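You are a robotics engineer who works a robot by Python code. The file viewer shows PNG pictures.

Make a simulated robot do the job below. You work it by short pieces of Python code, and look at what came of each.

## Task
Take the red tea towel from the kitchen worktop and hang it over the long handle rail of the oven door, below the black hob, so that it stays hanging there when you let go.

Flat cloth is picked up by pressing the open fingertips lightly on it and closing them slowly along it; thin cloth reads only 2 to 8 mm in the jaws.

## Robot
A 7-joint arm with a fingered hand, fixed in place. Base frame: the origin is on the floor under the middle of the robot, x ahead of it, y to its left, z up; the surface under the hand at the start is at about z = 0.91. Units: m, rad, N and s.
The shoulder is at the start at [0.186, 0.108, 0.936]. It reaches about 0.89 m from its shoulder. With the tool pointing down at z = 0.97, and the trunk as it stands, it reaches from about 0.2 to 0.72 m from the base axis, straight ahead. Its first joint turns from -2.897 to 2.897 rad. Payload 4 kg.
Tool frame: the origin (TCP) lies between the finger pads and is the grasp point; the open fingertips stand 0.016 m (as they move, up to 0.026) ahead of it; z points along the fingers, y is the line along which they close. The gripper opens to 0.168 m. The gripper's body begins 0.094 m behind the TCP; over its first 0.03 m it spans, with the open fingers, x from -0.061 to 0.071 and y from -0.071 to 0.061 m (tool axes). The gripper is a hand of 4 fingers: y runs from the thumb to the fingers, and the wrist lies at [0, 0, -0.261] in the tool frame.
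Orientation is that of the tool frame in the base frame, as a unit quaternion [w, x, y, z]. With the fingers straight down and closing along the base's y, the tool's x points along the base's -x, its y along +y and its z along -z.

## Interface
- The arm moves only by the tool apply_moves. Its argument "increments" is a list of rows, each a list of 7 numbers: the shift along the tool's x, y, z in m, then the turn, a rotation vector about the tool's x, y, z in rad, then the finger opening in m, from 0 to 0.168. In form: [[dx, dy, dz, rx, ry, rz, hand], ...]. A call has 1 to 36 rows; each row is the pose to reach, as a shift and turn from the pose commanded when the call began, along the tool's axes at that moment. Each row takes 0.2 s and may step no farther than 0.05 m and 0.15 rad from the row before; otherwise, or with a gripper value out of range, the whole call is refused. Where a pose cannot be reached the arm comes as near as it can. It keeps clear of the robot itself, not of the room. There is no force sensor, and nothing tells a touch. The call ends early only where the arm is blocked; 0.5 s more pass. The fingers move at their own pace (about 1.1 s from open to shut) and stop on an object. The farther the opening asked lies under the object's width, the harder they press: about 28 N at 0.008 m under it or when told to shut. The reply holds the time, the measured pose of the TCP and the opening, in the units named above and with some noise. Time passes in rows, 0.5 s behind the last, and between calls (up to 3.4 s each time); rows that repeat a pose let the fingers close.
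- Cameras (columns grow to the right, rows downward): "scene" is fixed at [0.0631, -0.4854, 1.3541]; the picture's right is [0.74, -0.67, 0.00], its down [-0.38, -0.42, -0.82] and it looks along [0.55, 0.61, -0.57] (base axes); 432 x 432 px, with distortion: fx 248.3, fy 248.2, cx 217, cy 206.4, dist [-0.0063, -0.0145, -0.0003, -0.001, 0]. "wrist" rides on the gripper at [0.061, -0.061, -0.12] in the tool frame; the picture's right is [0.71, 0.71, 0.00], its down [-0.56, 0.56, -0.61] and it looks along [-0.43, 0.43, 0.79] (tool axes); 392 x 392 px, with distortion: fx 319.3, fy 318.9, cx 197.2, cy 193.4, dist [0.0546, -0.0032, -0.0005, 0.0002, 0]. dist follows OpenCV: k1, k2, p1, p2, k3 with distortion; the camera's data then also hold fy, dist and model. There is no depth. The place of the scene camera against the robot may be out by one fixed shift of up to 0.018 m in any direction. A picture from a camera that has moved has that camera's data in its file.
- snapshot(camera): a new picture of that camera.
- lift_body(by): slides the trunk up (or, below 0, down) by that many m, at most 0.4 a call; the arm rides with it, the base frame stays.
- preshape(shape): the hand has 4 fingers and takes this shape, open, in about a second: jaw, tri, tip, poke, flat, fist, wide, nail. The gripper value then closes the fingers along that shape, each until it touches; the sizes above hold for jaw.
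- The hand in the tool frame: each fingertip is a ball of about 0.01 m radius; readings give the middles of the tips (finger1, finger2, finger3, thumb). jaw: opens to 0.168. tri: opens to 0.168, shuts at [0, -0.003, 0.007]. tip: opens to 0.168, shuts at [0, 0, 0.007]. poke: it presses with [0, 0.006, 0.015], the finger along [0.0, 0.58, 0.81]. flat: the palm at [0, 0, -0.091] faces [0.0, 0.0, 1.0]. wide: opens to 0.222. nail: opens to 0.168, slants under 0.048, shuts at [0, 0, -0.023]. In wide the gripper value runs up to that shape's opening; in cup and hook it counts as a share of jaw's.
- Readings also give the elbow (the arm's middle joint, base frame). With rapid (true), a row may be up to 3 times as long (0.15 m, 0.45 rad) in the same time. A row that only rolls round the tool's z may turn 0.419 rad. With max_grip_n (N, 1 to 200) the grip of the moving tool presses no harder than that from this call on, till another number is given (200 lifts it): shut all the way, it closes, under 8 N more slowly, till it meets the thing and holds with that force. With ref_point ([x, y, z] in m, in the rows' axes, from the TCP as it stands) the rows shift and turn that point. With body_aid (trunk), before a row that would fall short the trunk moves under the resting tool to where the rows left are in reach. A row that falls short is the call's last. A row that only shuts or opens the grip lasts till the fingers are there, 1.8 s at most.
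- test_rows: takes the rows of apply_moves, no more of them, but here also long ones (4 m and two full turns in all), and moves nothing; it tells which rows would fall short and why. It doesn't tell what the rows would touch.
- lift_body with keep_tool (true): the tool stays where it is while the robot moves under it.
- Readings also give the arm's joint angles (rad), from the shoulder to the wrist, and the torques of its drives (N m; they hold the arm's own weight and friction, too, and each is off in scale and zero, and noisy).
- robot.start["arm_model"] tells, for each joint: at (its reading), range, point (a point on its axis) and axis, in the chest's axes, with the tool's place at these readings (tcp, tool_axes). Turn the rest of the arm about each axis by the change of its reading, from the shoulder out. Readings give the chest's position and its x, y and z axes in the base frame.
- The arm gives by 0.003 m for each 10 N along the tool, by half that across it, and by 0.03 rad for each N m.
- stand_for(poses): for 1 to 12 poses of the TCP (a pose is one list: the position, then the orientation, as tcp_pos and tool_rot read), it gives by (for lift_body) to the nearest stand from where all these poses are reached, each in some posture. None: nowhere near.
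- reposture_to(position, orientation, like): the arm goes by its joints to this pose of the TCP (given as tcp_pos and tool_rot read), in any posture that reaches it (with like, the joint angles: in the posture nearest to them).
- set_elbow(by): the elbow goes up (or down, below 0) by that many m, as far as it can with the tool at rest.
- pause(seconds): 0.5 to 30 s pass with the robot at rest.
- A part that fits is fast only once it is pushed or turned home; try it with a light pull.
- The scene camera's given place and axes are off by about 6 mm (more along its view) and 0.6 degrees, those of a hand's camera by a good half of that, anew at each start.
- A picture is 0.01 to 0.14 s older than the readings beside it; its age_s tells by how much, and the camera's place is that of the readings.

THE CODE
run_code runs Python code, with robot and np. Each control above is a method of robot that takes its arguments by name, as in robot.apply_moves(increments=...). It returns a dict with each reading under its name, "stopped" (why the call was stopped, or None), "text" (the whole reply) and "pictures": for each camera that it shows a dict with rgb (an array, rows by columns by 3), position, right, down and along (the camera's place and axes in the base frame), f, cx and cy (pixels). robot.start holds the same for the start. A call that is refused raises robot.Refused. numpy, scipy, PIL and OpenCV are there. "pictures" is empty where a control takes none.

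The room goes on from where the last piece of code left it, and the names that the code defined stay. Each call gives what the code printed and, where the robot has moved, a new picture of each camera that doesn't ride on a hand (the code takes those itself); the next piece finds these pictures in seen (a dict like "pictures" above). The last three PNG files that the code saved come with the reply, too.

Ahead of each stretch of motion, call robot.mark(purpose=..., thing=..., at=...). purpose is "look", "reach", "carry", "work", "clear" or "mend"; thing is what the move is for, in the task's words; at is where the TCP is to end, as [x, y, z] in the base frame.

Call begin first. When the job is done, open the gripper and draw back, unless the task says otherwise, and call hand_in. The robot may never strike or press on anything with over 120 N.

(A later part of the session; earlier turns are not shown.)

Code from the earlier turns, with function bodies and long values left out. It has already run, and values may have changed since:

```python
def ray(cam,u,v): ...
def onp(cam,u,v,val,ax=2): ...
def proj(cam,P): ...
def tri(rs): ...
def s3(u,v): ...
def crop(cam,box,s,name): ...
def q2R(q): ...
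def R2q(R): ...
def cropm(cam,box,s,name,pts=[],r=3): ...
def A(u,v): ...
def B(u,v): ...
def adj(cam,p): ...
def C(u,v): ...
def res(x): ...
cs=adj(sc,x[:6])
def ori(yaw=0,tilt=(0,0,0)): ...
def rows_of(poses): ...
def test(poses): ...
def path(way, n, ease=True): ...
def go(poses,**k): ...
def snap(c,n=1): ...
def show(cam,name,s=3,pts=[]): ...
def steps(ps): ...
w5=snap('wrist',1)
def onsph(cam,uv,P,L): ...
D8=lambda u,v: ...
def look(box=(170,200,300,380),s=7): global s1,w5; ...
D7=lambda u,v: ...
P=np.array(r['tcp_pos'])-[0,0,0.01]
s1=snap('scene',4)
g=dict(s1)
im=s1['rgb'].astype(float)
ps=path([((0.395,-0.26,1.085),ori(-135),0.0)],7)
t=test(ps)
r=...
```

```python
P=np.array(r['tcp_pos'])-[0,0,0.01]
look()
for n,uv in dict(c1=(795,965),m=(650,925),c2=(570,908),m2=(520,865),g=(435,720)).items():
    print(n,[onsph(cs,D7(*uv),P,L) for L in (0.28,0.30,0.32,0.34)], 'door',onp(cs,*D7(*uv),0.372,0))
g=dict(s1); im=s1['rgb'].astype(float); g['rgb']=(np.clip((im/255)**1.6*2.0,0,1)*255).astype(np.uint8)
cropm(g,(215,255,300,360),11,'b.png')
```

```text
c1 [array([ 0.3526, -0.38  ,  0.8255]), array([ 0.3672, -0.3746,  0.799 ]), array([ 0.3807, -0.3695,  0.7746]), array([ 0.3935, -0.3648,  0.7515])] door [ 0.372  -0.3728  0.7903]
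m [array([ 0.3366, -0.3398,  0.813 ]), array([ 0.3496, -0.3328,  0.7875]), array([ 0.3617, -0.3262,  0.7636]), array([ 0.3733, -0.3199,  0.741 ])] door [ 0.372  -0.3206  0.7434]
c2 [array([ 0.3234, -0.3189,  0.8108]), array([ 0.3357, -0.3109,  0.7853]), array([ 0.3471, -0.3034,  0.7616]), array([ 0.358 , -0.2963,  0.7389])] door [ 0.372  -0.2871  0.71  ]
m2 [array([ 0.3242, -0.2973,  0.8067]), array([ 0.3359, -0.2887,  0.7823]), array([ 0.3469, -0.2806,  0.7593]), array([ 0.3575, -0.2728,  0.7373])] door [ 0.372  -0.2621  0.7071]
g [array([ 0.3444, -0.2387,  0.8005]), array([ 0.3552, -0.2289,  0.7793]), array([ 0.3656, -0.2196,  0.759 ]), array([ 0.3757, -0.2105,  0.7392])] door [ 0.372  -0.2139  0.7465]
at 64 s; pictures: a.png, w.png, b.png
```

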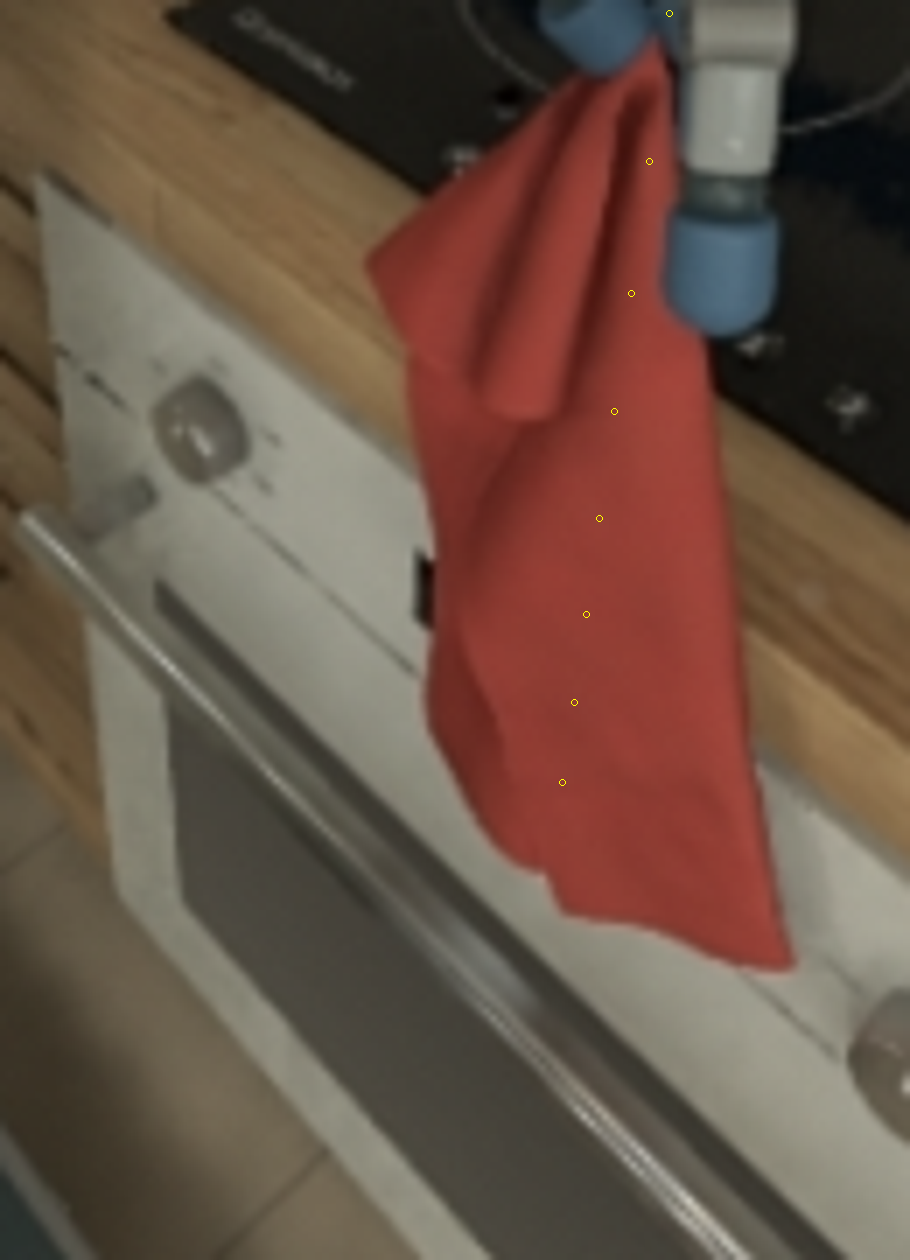

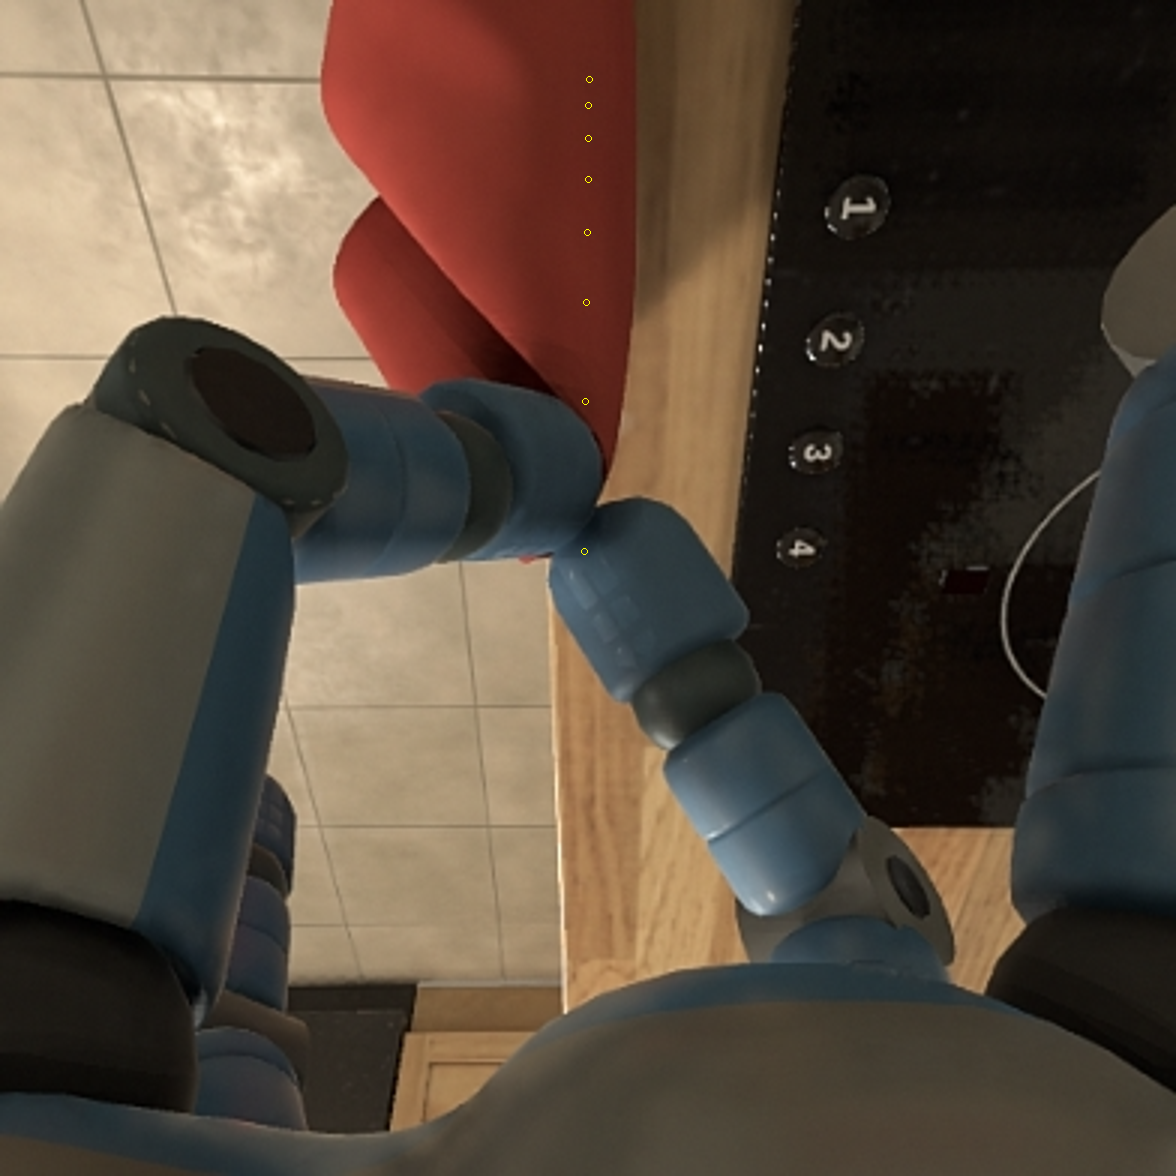

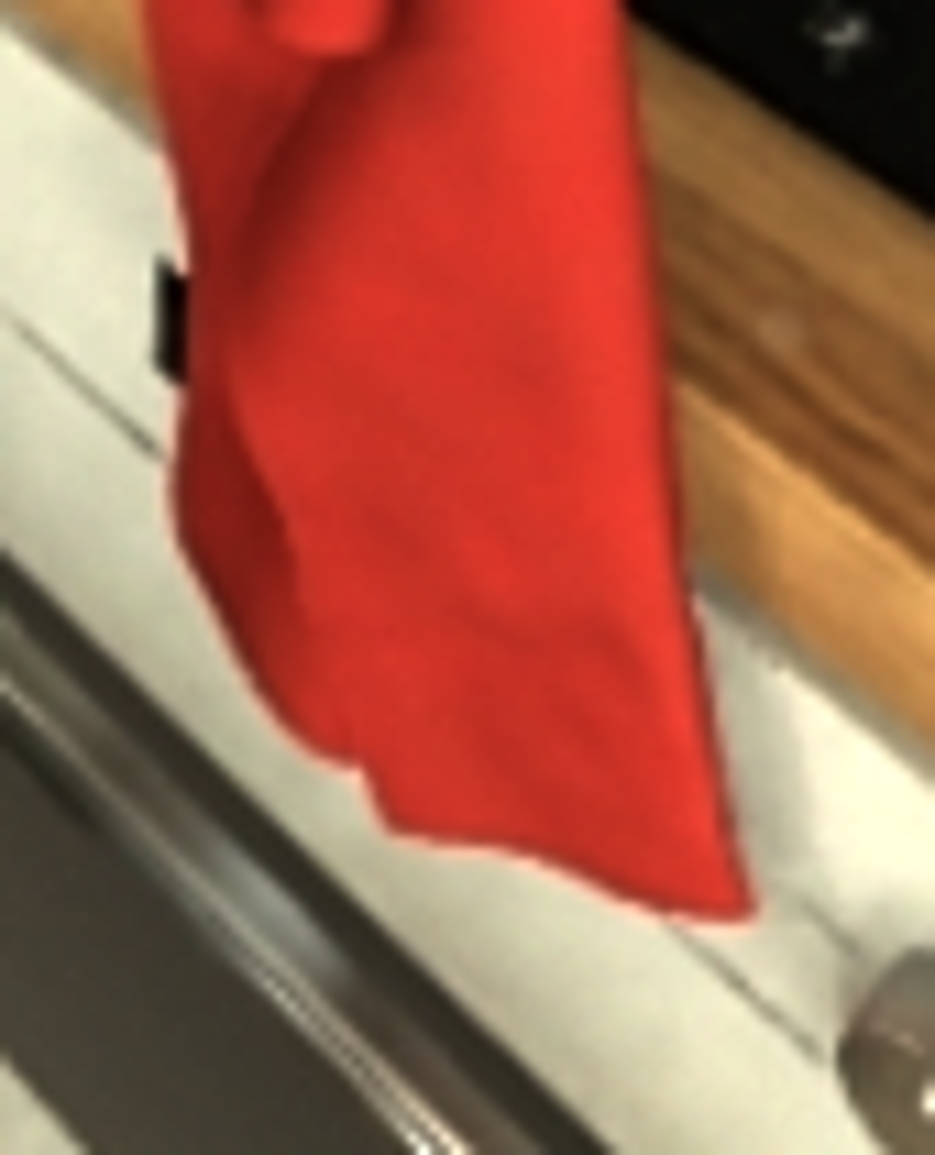

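```python
ps=path([((0.395,-0.253,1.035),ori(-135),0.0),((0.385,-0.25,0.99),ori(-135),0.0)],10)
t=test(ps)
if 'every row is in reach' in t['text']:
    robot.mark(purpose='carry',thing='red tea towel',at=[0.385,-0.25,0.99])
    r=go(ps)
    look((180,230,310,400),7)
```

```text
every row is in reach
fingertips at the last pose, as now bent (base frame): [[0.462, -0.173, 0.991], [0.389, -0.254, 0.991], [0.316, -0.319, 0.985], [0.377, -0.242, 0.987]]
time: 70.3
tcp_pos: [0.3855, -0.2508, 0.99]
tool_rot: [0.001, 0.924, 0.383, 0.0]
width: 0.0185
shape: tip
fingertips: [[0.1088, 0.0001, -0.0006], [-0.0003, 0.0053, -0.0008], [-0.0978, -0.0007, 0.0052], [-0.0001, -0.0112, 0.0035]]
joint angles: [0.485, 0.288, -0.288, 2.079, 0.0, 1.349, 0.012]
joint torques: [-0.09, 0.23, -5.13, -6.24, 0.13, -0.02, -0.02]
elbow: [0.1798, -0.0465, 1.2788]
joints allow a turn about the tool's z of: [3.142, -3.316]
trunk travel left (down, up): [-0.5, 0.09]
chest position: [-0.0002, -0.001, 1.0168]
chest axes: [[1.0, 0.0, 0.0], [0.0, 1.0, 0.0001], [0.0, -0.0001, 1.0]]
cmd [ 0.385 -0.25   0.99 ] err [ 0.0005 -0.0008  0.    ] stopped None
at 71 s; pictures: scene, a.png, w.png
```

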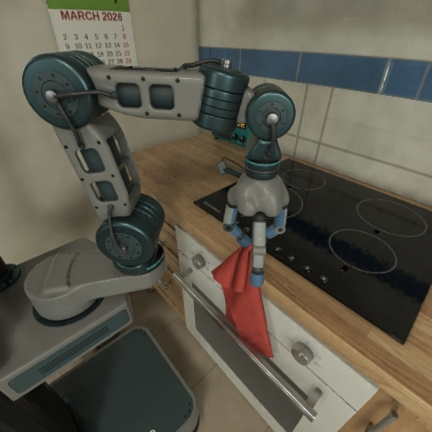

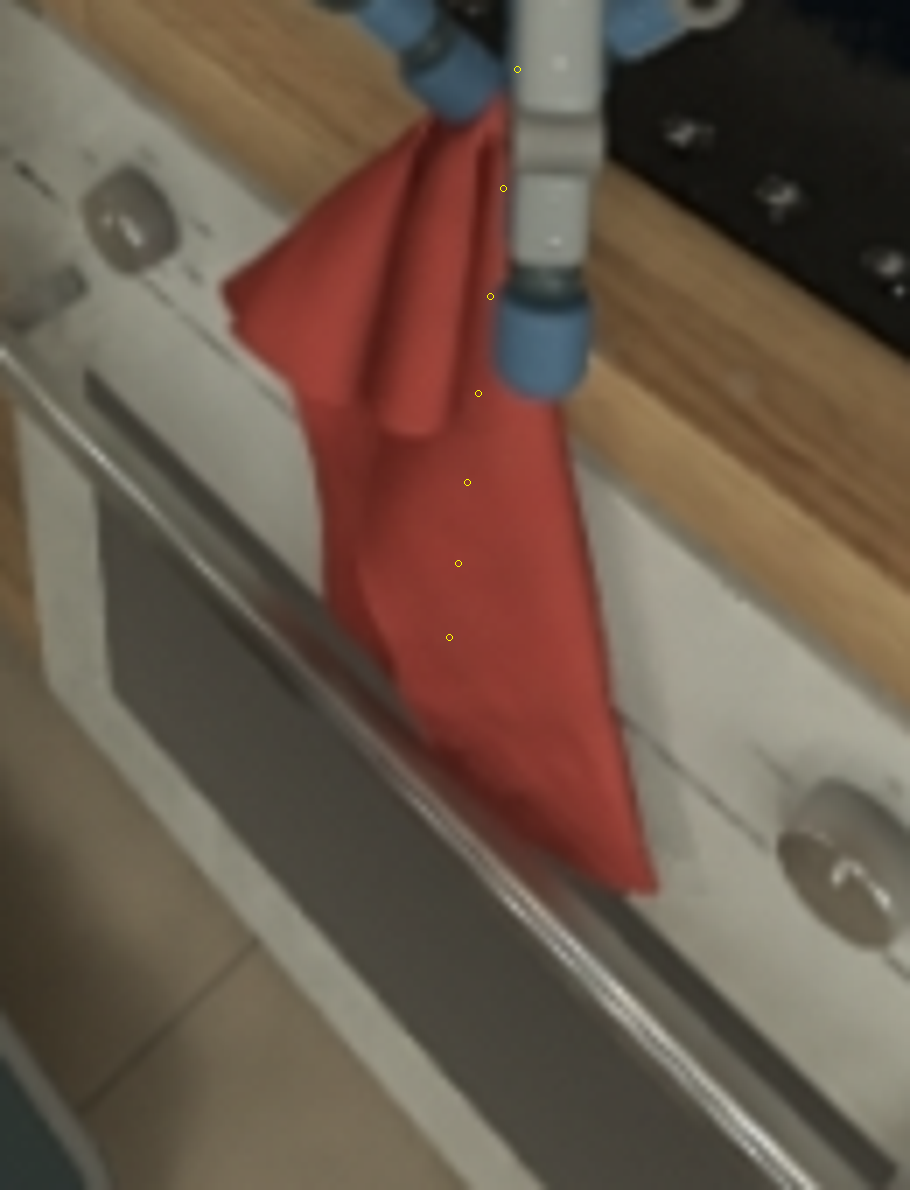

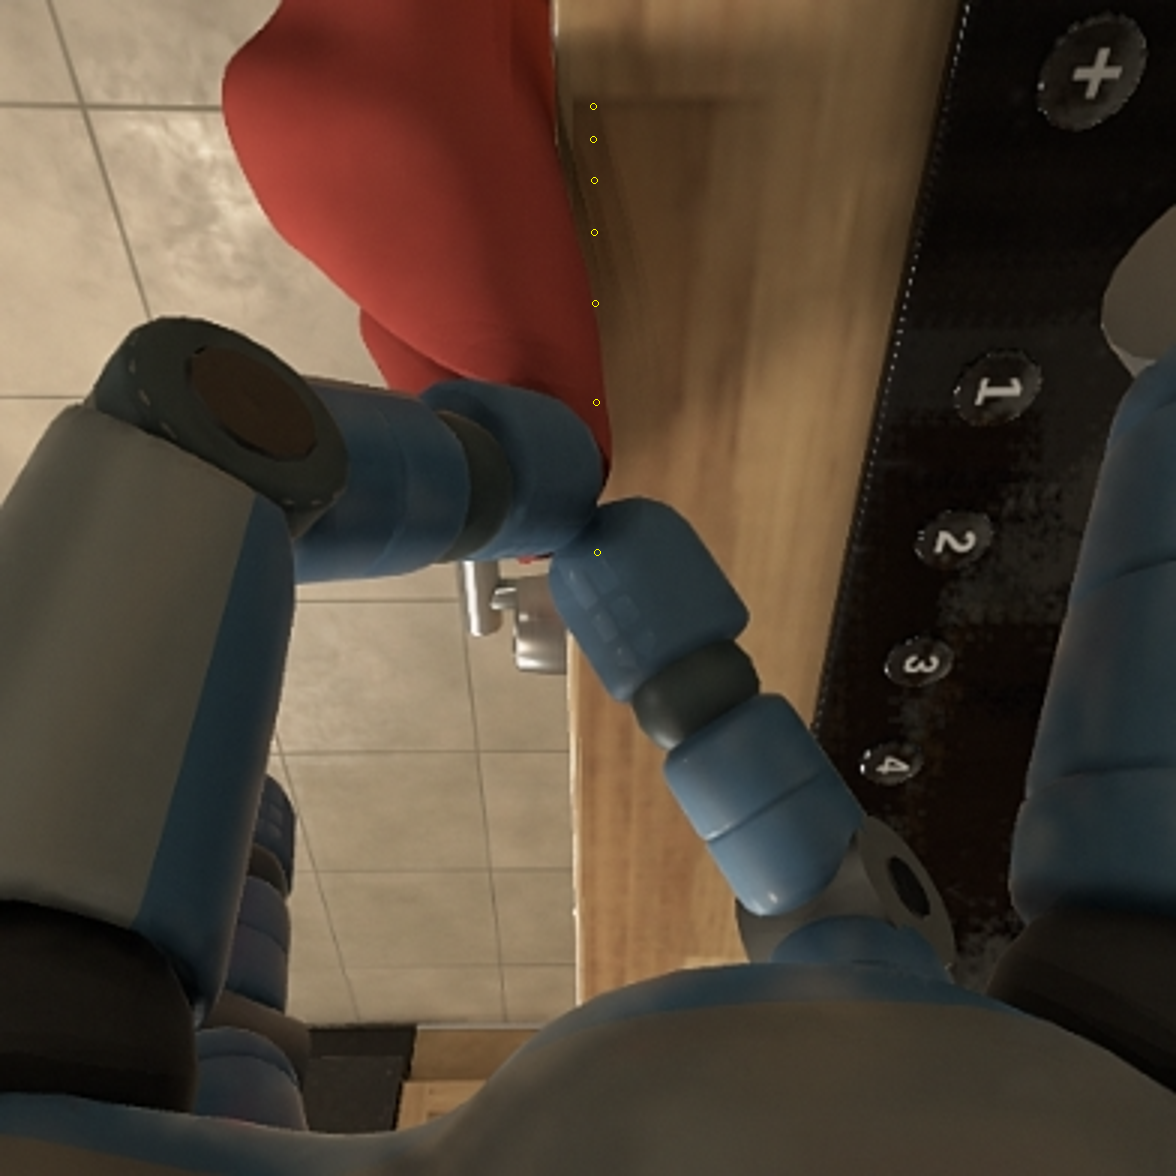

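```python
way=[((0.375,-0.252,0.962),ori(-124),0.0),((0.34,-0.26,0.932),ori(-101),0.0),((0.31,-0.272,0.89),ori(-90),0.0),((0.298,-0.28,0.84),ori(-90),0.0)]
ps=path(way,15); print(steps(ps))
t=test(ps)
t2=test(way+[((0.26,-0.285,0.79),ori(-90),0.0),((0.235,-0.285,0.73),ori(-90),0.0),((0.235,-0.285,0.68),ori(-90),0.0)])
if 'every row is in reach' in t['text'] and 'every row is in reach' in t2['text']:
    robot.mark(purpose='carry',thing='red tea towel',at=[0.298,-0.28,0.84])
    r=go(ps)
    look((170,250,310,420),7)
```

```text
(np.float64(0.019747030196891426), 0.11222413423556124)
every row is in reach
fingertips at the last pose, as now bent (base frame): [[0.298, -0.171, 0.841], [0.303, -0.28, 0.841], [0.298, -0.378, 0.835], [0.287, -0.28, 0.837]]
every row is in reach
fingertips at the last pose, as now bent (base frame): [[0.235, -0.176, 0.681], [0.24, -0.285, 0.681], [0.235, -0.383, 0.675], [0.224, -0.285, 0.677]]
time: 77.8
tcp_pos: [0.2969, -0.2801, 0.8401]
tool_rot: [0.001, 0.708, 0.706, 0.0]
width: 0.0187
shape: tip
fingertips: [[0.1088, 0.0001, -0.0006], [-0.0003, 0.0053, -0.0008], [-0.0978, -0.0007, 0.0052], [0.0003, -0.0109, 0.0016]]
joint angles: [0.59, 0.49, -0.187, 2.555, 0.0, 0.773, -1.08]
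joint torques: [0.23, -0.48, -5.19, -4.81, 0.16, -0.04, 0.04]
elbow: [0.1929, -0.0799, 1.2775]
joints allow a turn about the tool's z of: [4.189, -1.92]
trunk travel left (down, up): [-0.5, 0.09]
chest position: [-0.0002, -0.0009, 1.0165]
chest axes: [[1.0, 0.0, 0.0], [0.0, 1.0, 0.0001], [0.0, -0.0001, 1.0]]
cmd [ 0.298 -0.28   0.84 ] err [-0.0011 -0.0001  0.0001] stopped None
at 78 s; pictures: scene, a.png, w.png
```

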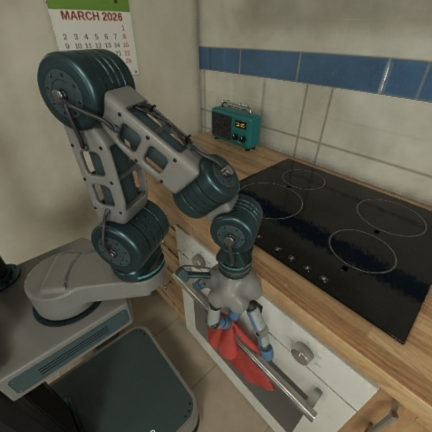

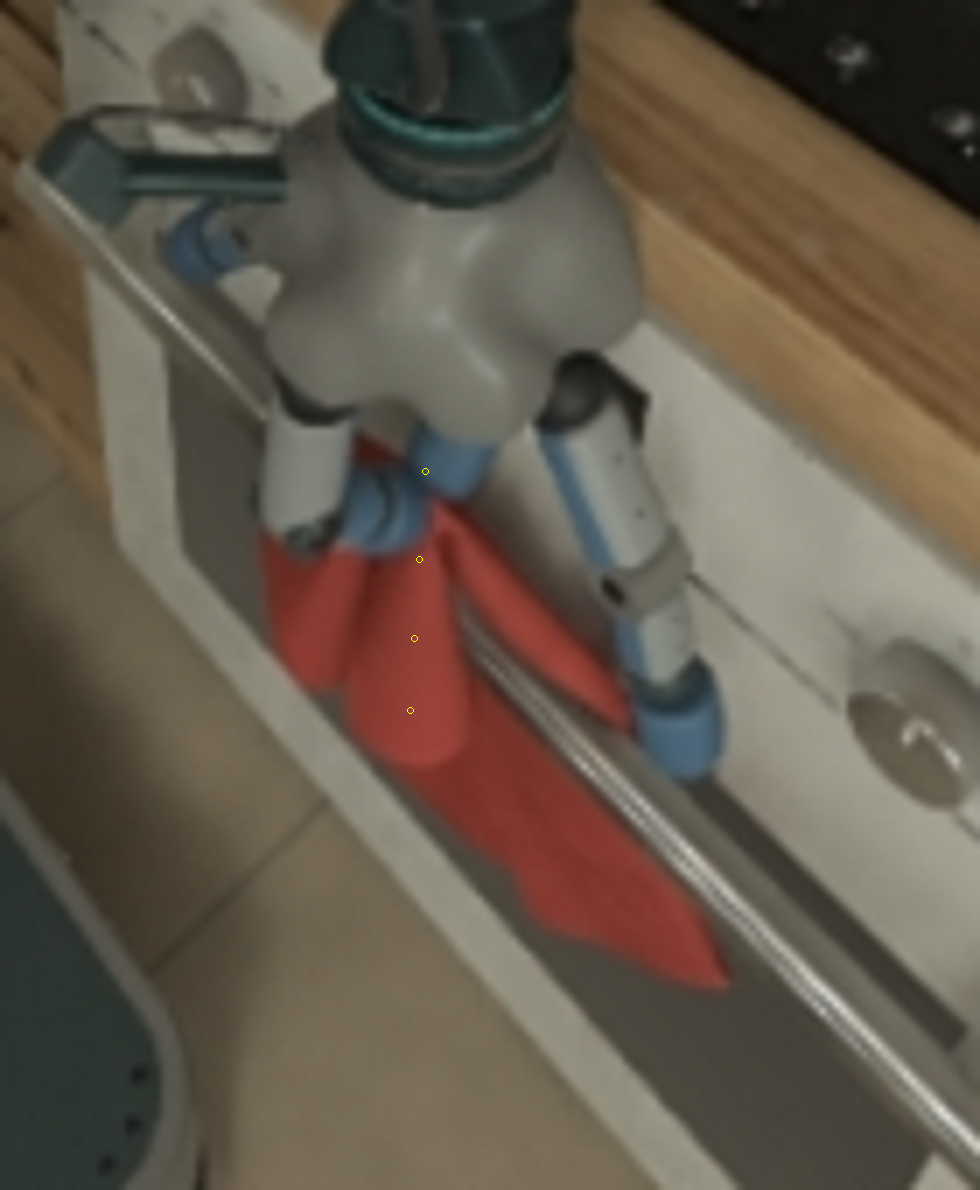

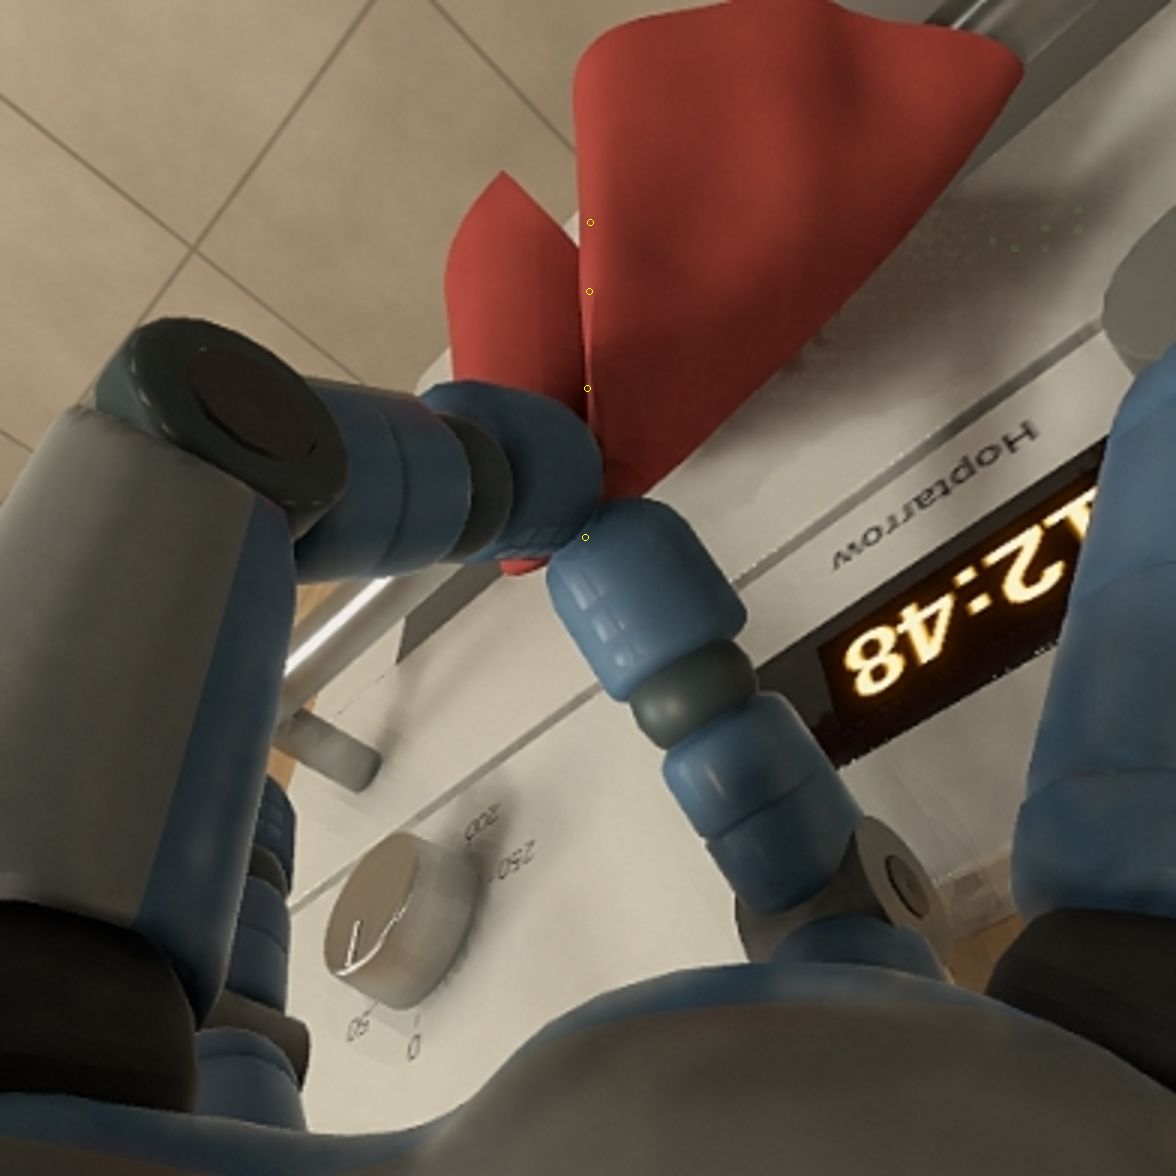

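```python
E7=lambda u,v:(170+u/7-.5,250+v/7-.5)
print('tail',onp(cs,*E7(728,985),0.36,0),onp(cs,*E7(545,925),0.355,0))
way=[((0.263,-0.285,0.806),ori(-90),0.0),((0.236,-0.288,0.76),ori(-90),0.0),((0.229,-0.29,0.718),ori(-90),0.0),((0.238,-0.29,0.682),ori(-90),0.0)]
ps=path(way,12); print(steps(ps))
t=test(ps)
if 'every row is in reach' in t['text']:
    robot.mark(purpose='carry',thing='red tea towel',at=[0.238,-0.29,0.682])
    r=go(ps)
    look((150,260,310,430),7)
```

```text
tail [ 0.36   -0.3946  0.5644] [ 0.355  -0.3151  0.4689]
(np.float64(0.019825277096568318), 1.3529652451092272e-17)
every row is in reach
fingertips at the last pose, as now bent (base frame): [[0.238, -0.181, 0.683], [0.243, -0.29, 0.683], [0.238, -0.388, 0.677], [0.227, -0.29, 0.68]]
time: 84.7
tcp_pos: [0.2376, -0.2888, 0.681]
tool_rot: [0.001, 0.708, 0.706, 0.0]
width: 0.0184
shape: tip
fingertips: [[0.1088, 0.0001, -0.0006], [-0.0005, 0.0035, -0.0013], [-0.0978, -0.0007, 0.0052], [0.0003, -0.0109, 0.0016]]
joint angles: [0.138, 1.379, 0.599, 2.356, 0.0, 0.185, -1.515]
joint torques: [0.44, 0.26, -11.97, -1.9, 0.17, 0.11, 0.0]
elbow: [0.2344, -0.2003, 1.2154]
joints allow a turn about the tool's z of: [4.538, -1.571]
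trunk travel left (down, up): [-0.5, 0.09]
chest position: [-0.0004, -0.0003, 1.0197]
chest axes: [[1.0, 0.0, 0.0], [0.0, 1.0, 0.0], [0.0, 0.0, 1.0]]
cmd [ 0.238 -0.29   0.682] err [-0.0004  0.0012 -0.001 ] stopped None
at 85 s; pictures: scene, a.png, w.png
```

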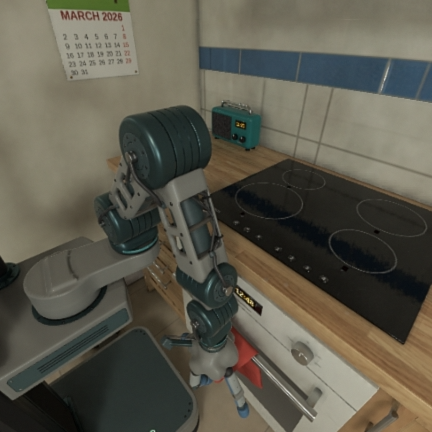

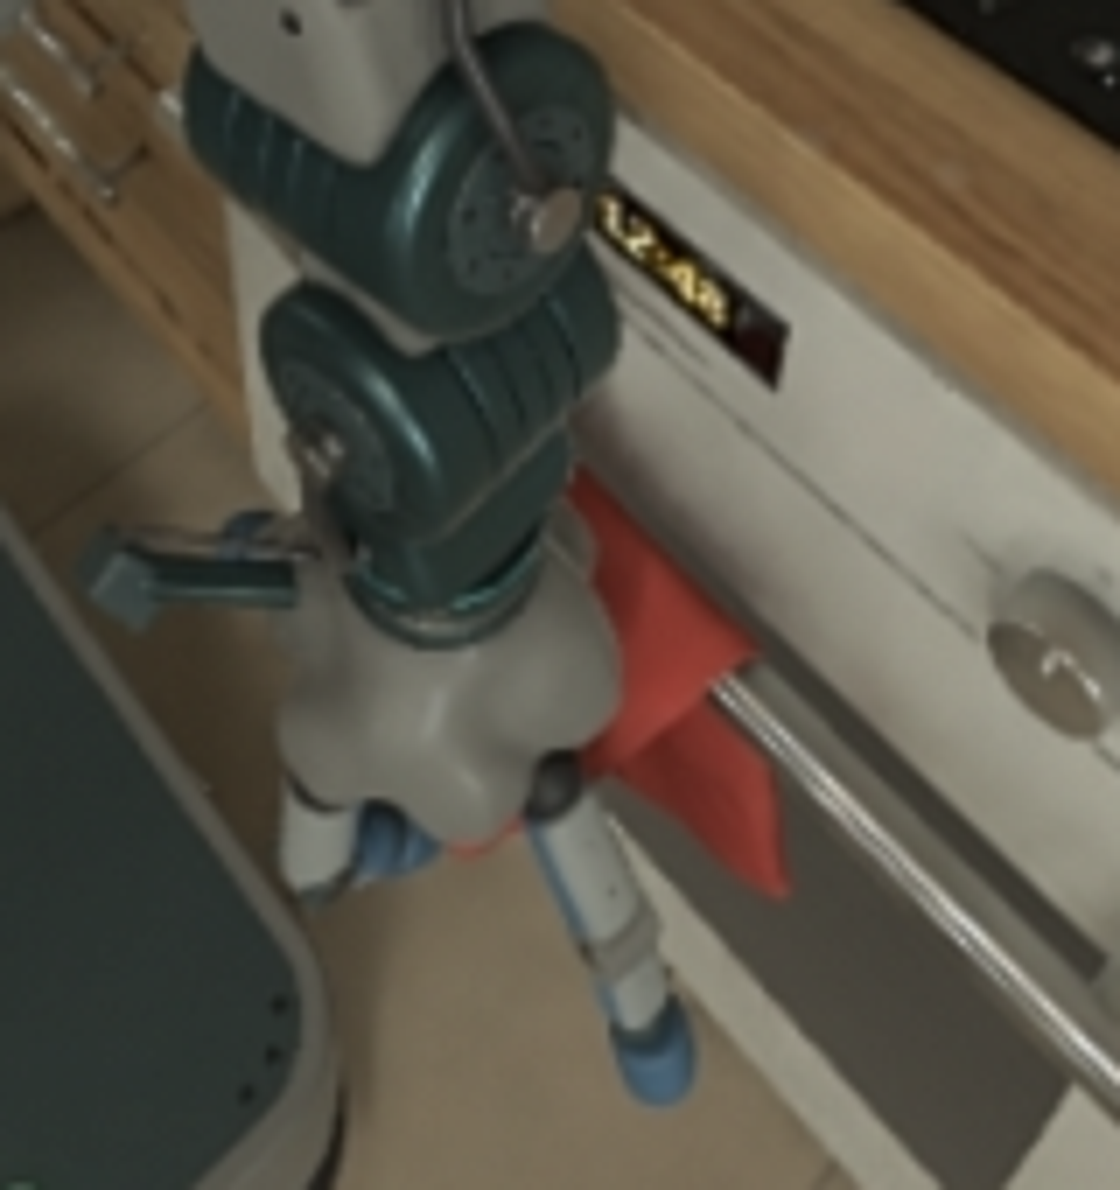

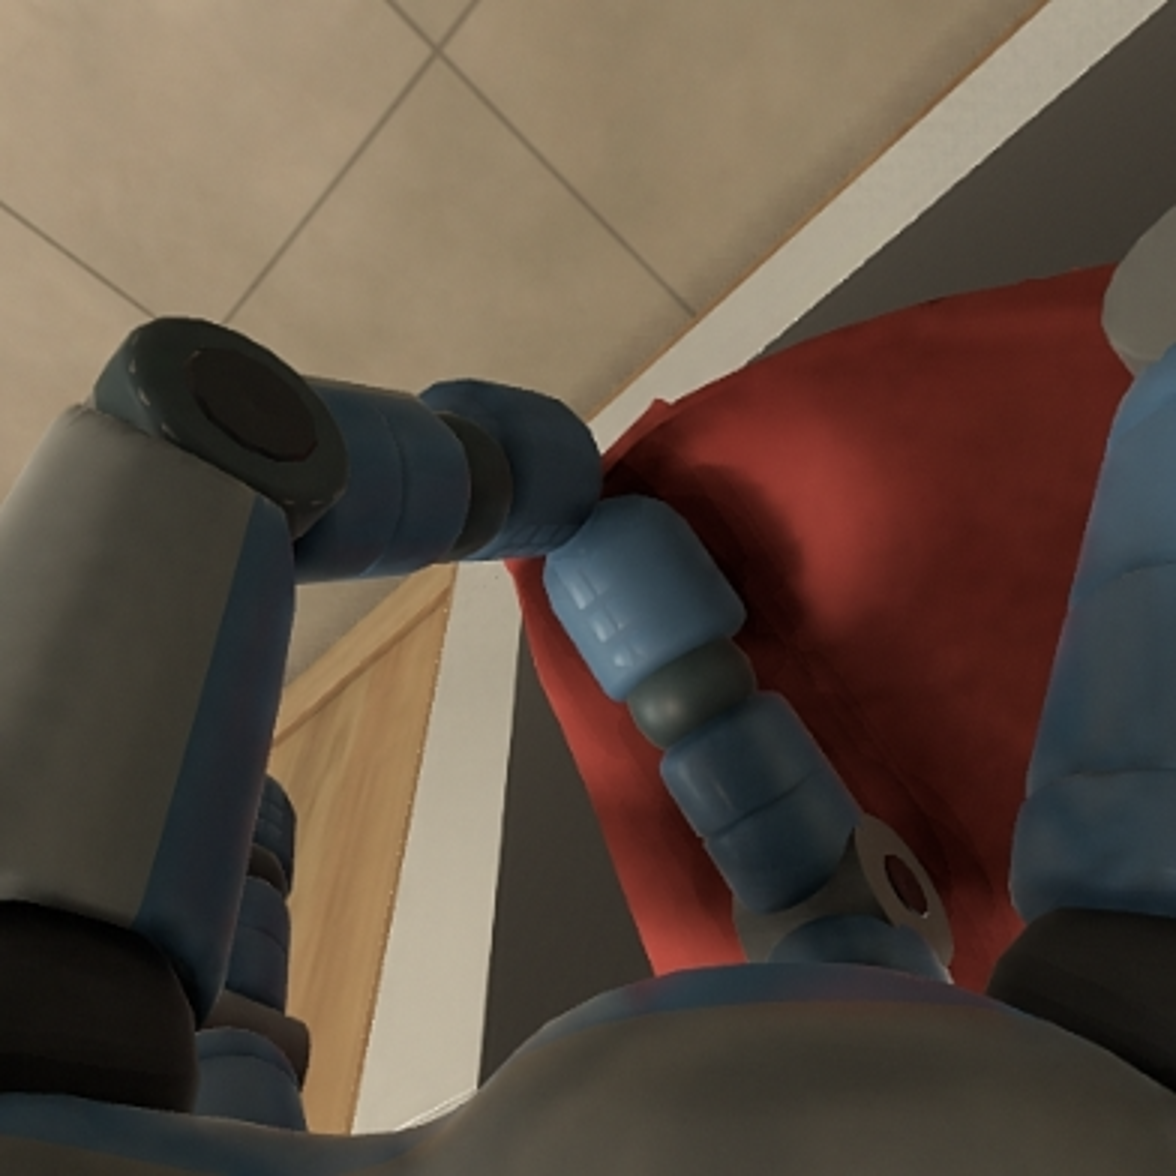

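```python
print('tail',onp(cs,150+785/7-.5,260+895/7-.5,0.36,0))
R9=ori(-90)
ps=[((0.238,-0.29,0.682),R9,0.015),((0.238,-0.29,0.682),R9,0.035),((0.236,-0.29,0.683),R9,0.055),((0.230,-0.29,0.688),R9,0.07),((0.224,-0.29,0.70),R9,0.07),((0.222,-0.29,0.72),R9,0.07),((0.222,-0.29,0.745),R9,0.07)]
t=test(ps)
if 'every row is in reach' in t['text']:
    robot.mark(purpose='clear',thing='red tea towel',at=[0.222,-0.29,0.745])
    r=go(ps)
    look((150,260,310,430),7)
```

```text
tail [ 0.36   -0.3612  0.5129]
every row is in reach
fingertips at the last pose, as now bent (base frame): [[0.222, -0.181, 0.746], [0.225, -0.29, 0.746], [0.222, -0.388, 0.74], [0.21, -0.29, 0.742]]
time: 91.3
tcp_pos: [0.2223, -0.2903, 0.7445]
tool_rot: [0.001, 0.708, 0.706, -0.001]
width: 0.0707
shape: tip
fingertips: [[0.1239, 0.0, -0.013], [0.0, 0.0451, 0.0066], [-0.1247, 0.0, -0.0133], [-0.0001, -0.0451, 0.0064]]
joint angles: [0.134, 1.447, 0.337, 2.396, 0.0, 0.403, -1.58]
joint torques: [0.4, -0.52, -9.56, -3.58, 0.2, 0.11, 0.09]
elbow: [0.2239, -0.143, 1.2539]
joints allow a turn about the tool's z of: [4.538, -1.396]
trunk travel left (down, up): [-0.505, 0.085]
chest position: [0.001, -0.0011, 1.0183]
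chest axes: [[1.0, 0.0, 0.0], [0.0, 1.0, 0.0002], [0.0, -0.0002, 1.0]]
cmd [ 0.222 -0.29   0.745] err [ 0.0003 -0.0003 -0.0005] stopped None
at 92 s; pictures: scene, a.png, w.png
```

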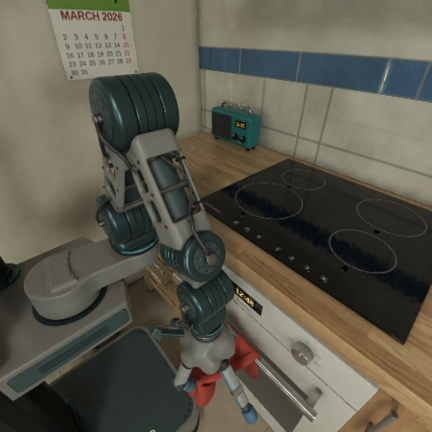

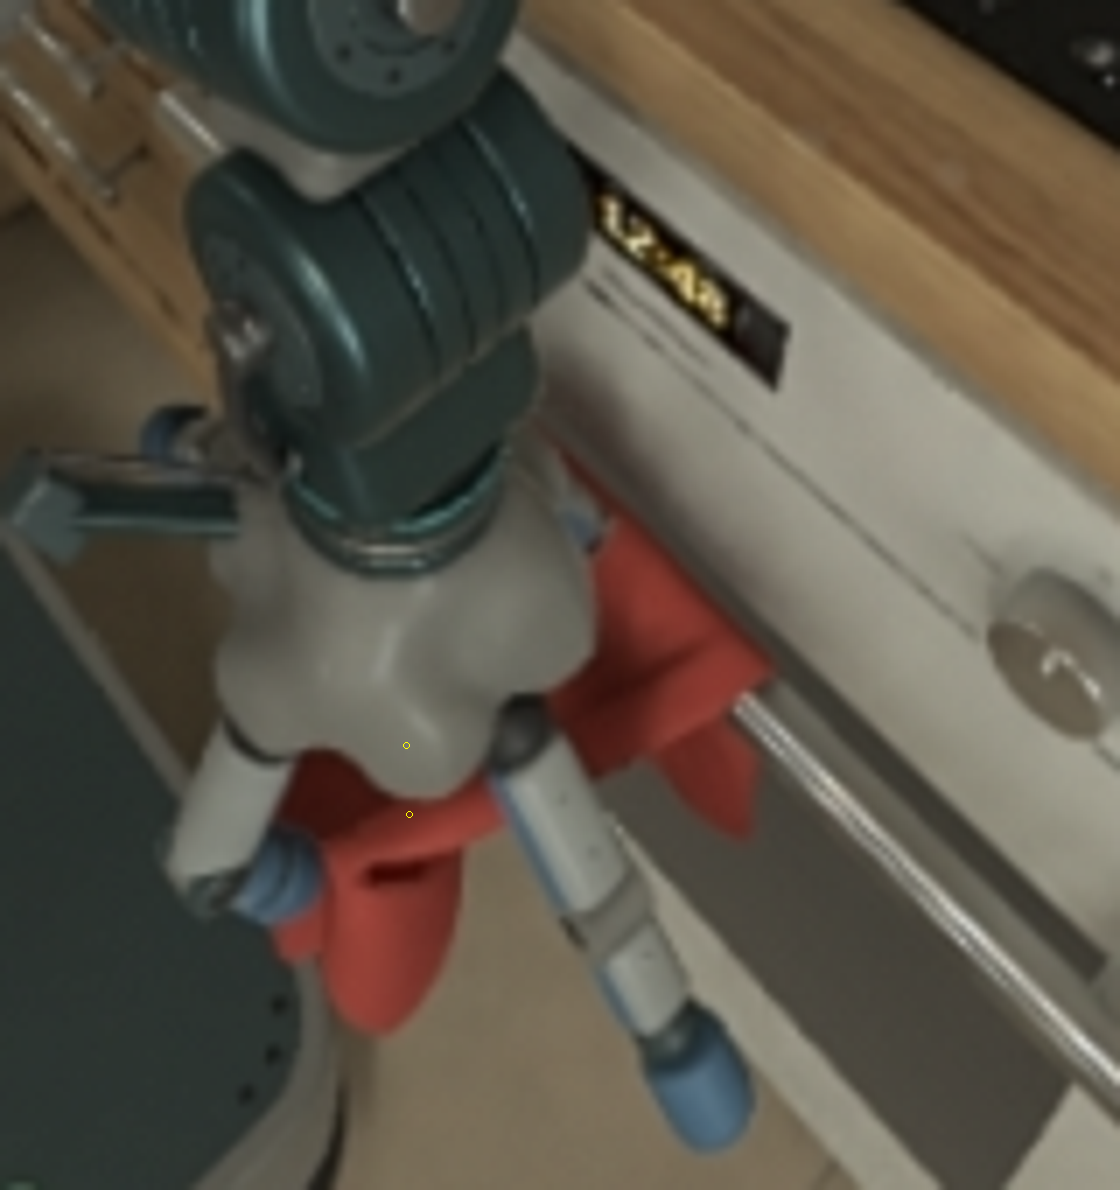

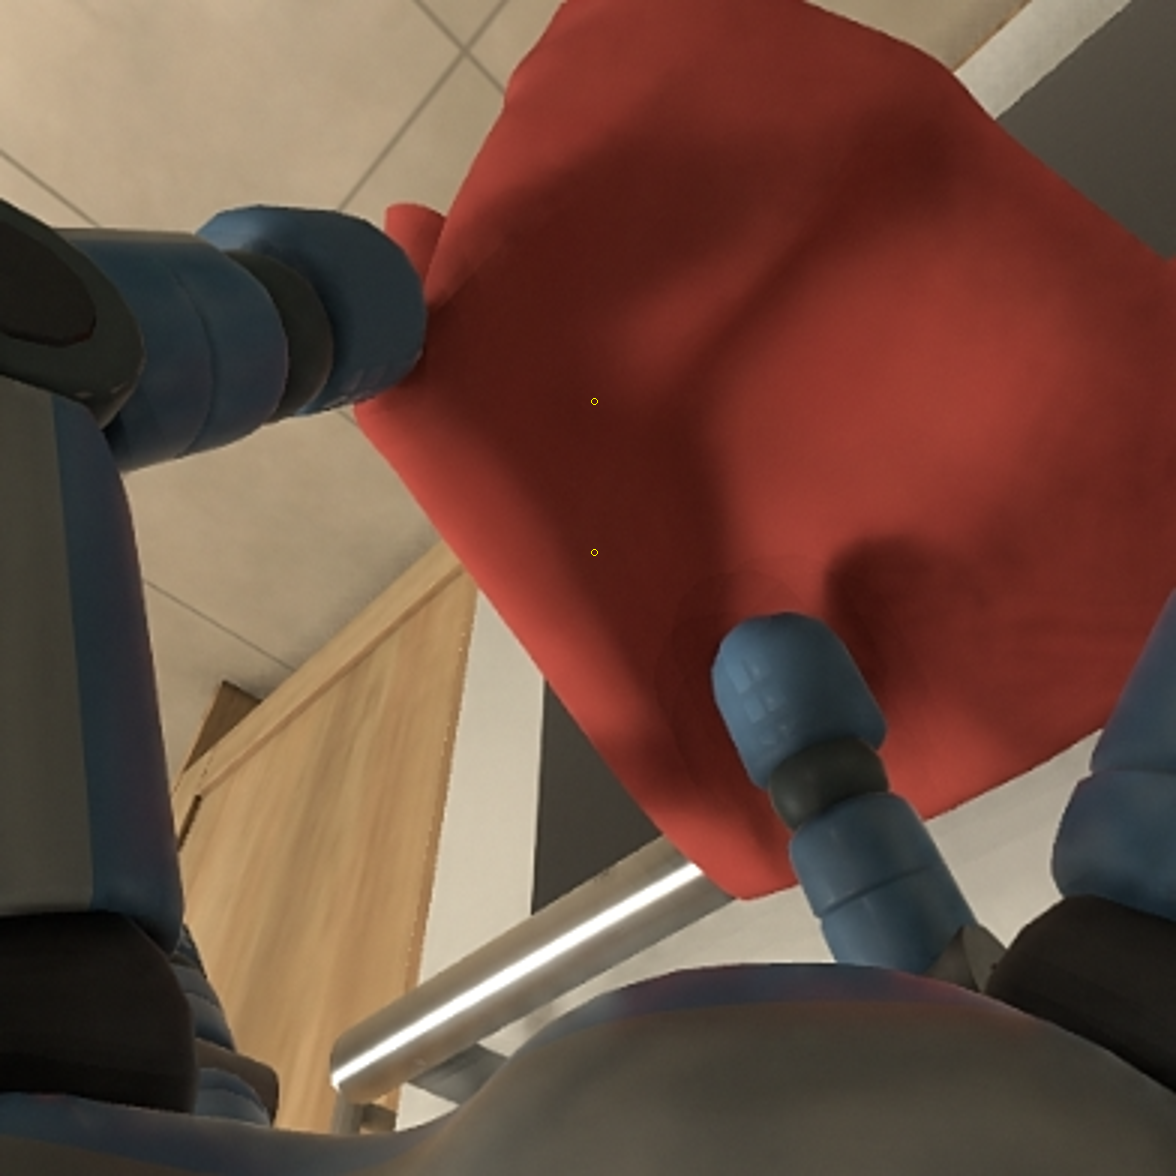

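```python
look((165,340,265,432),12)
print('tail',onp(cs,150+748/7-.5,260+838/7-.5,0.36,0))
```

```text
tail [ 0.36   -0.3396  0.526 ]
at 92 s; pictures: a.png, w.png
```

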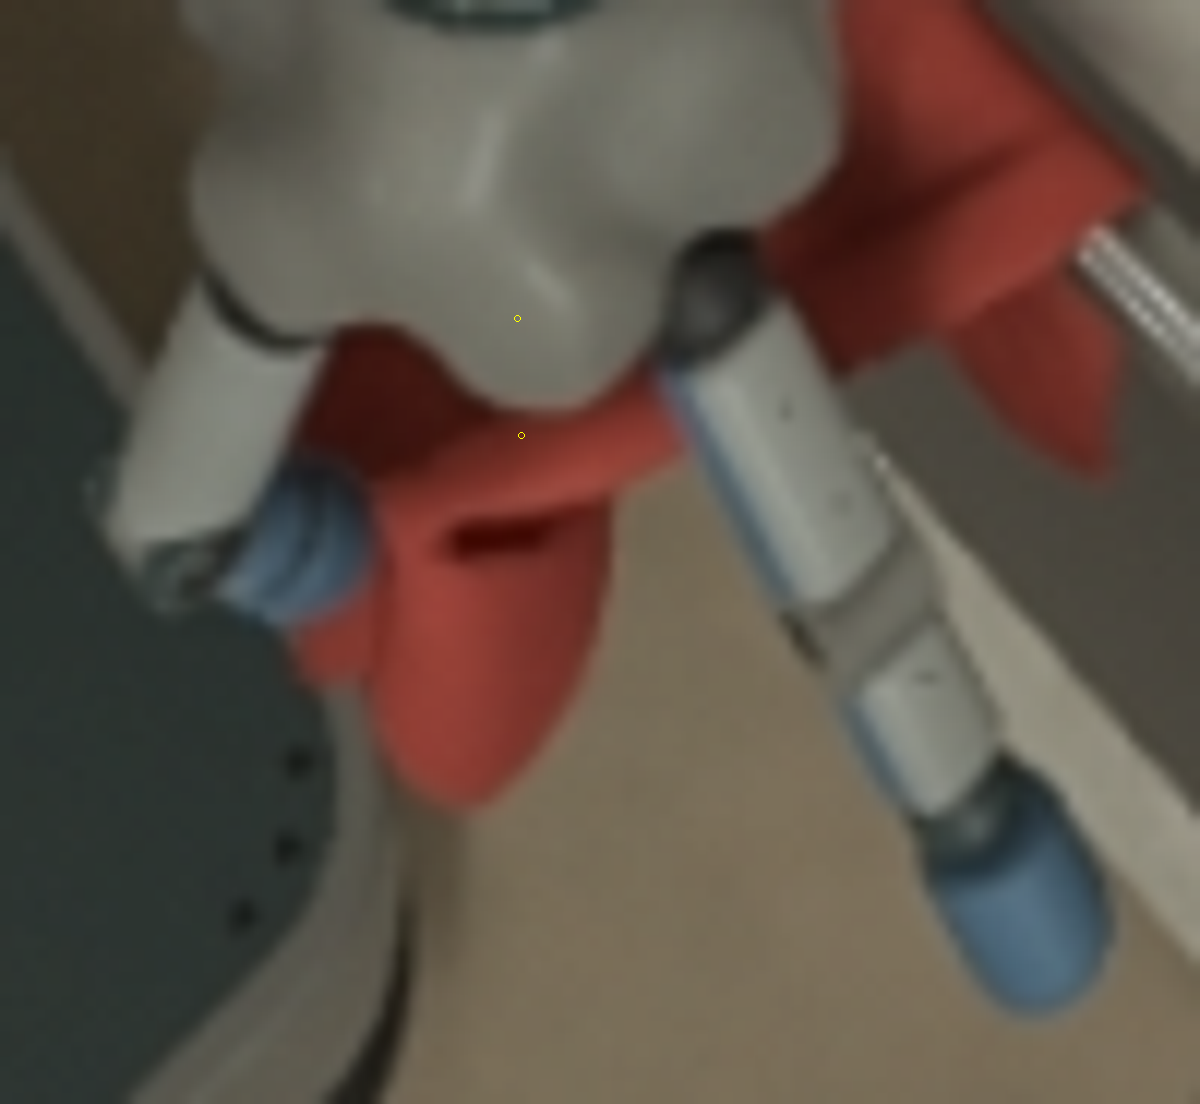

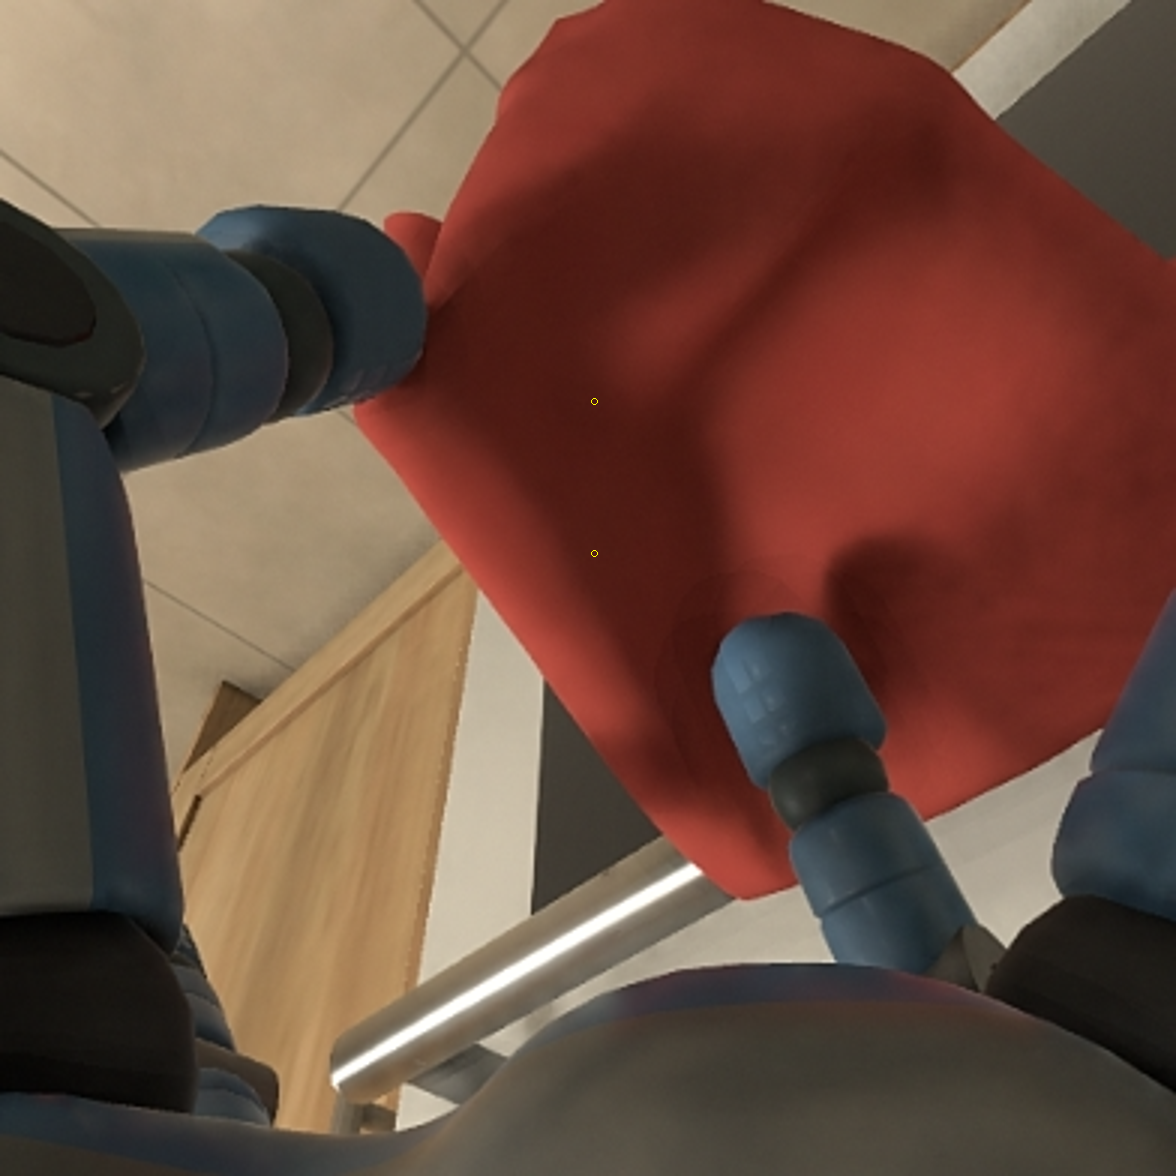

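```python
ps=[]
for i in range(1,6):
    a=i/5; w=0.07+0.07*a
    ps.append(((0.222+0.044*a,-0.29,0.745+0.008*a),R9,w))
t=test(ps)
if 'every row is in reach' in t['text']:
    robot.mark(purpose='clear',thing='red tea towel',at=[0.266,-0.29,0.753])
    r=go(ps)
    look((150,280,310,432),7)
```

```text
every row is in reach
fingertips at the last pose, as now bent (base frame): [[0.266, -0.166, 0.766], [0.311, -0.29, 0.746], [0.266, -0.414, 0.766], [0.221, -0.29, 0.746]]
time: 93.7
tcp_pos: [0.2657, -0.29, 0.7533]
tool_rot: [0.001, 0.708, 0.706, 0.0]
width: 0.1412
shape: tip
fingertips: [[0.1239, 0.0, -0.013], [-0.0001, 0.0785, 0.0068], [-0.1247, 0.0, -0.0133], [-0.0001, -0.078, 0.0067]]
joint angles: [0.075, 1.351, 0.333, 2.347, 0.002, 0.459, -1.424]
joint torques: [0.02, 0.34, -10.11, -3.32, 0.03, 0.07, 0.01]
elbow: [0.241, -0.1277, 1.2556]
joints allow a turn about the tool's z of: [4.363, -1.571]
trunk travel left (down, up): [-0.505, 0.085]
chest position: [0.001, -0.001, 1.0183]
chest axes: [[1.0, 0.0, 0.0], [0.0, 1.0, 0.0001], [0.0, -0.0001, 1.0]]
cmd [ 0.266 -0.29   0.753] err [-0.0003  0.      0.0003] stopped None
at 94 s; pictures: scene, a.png, w.png
```

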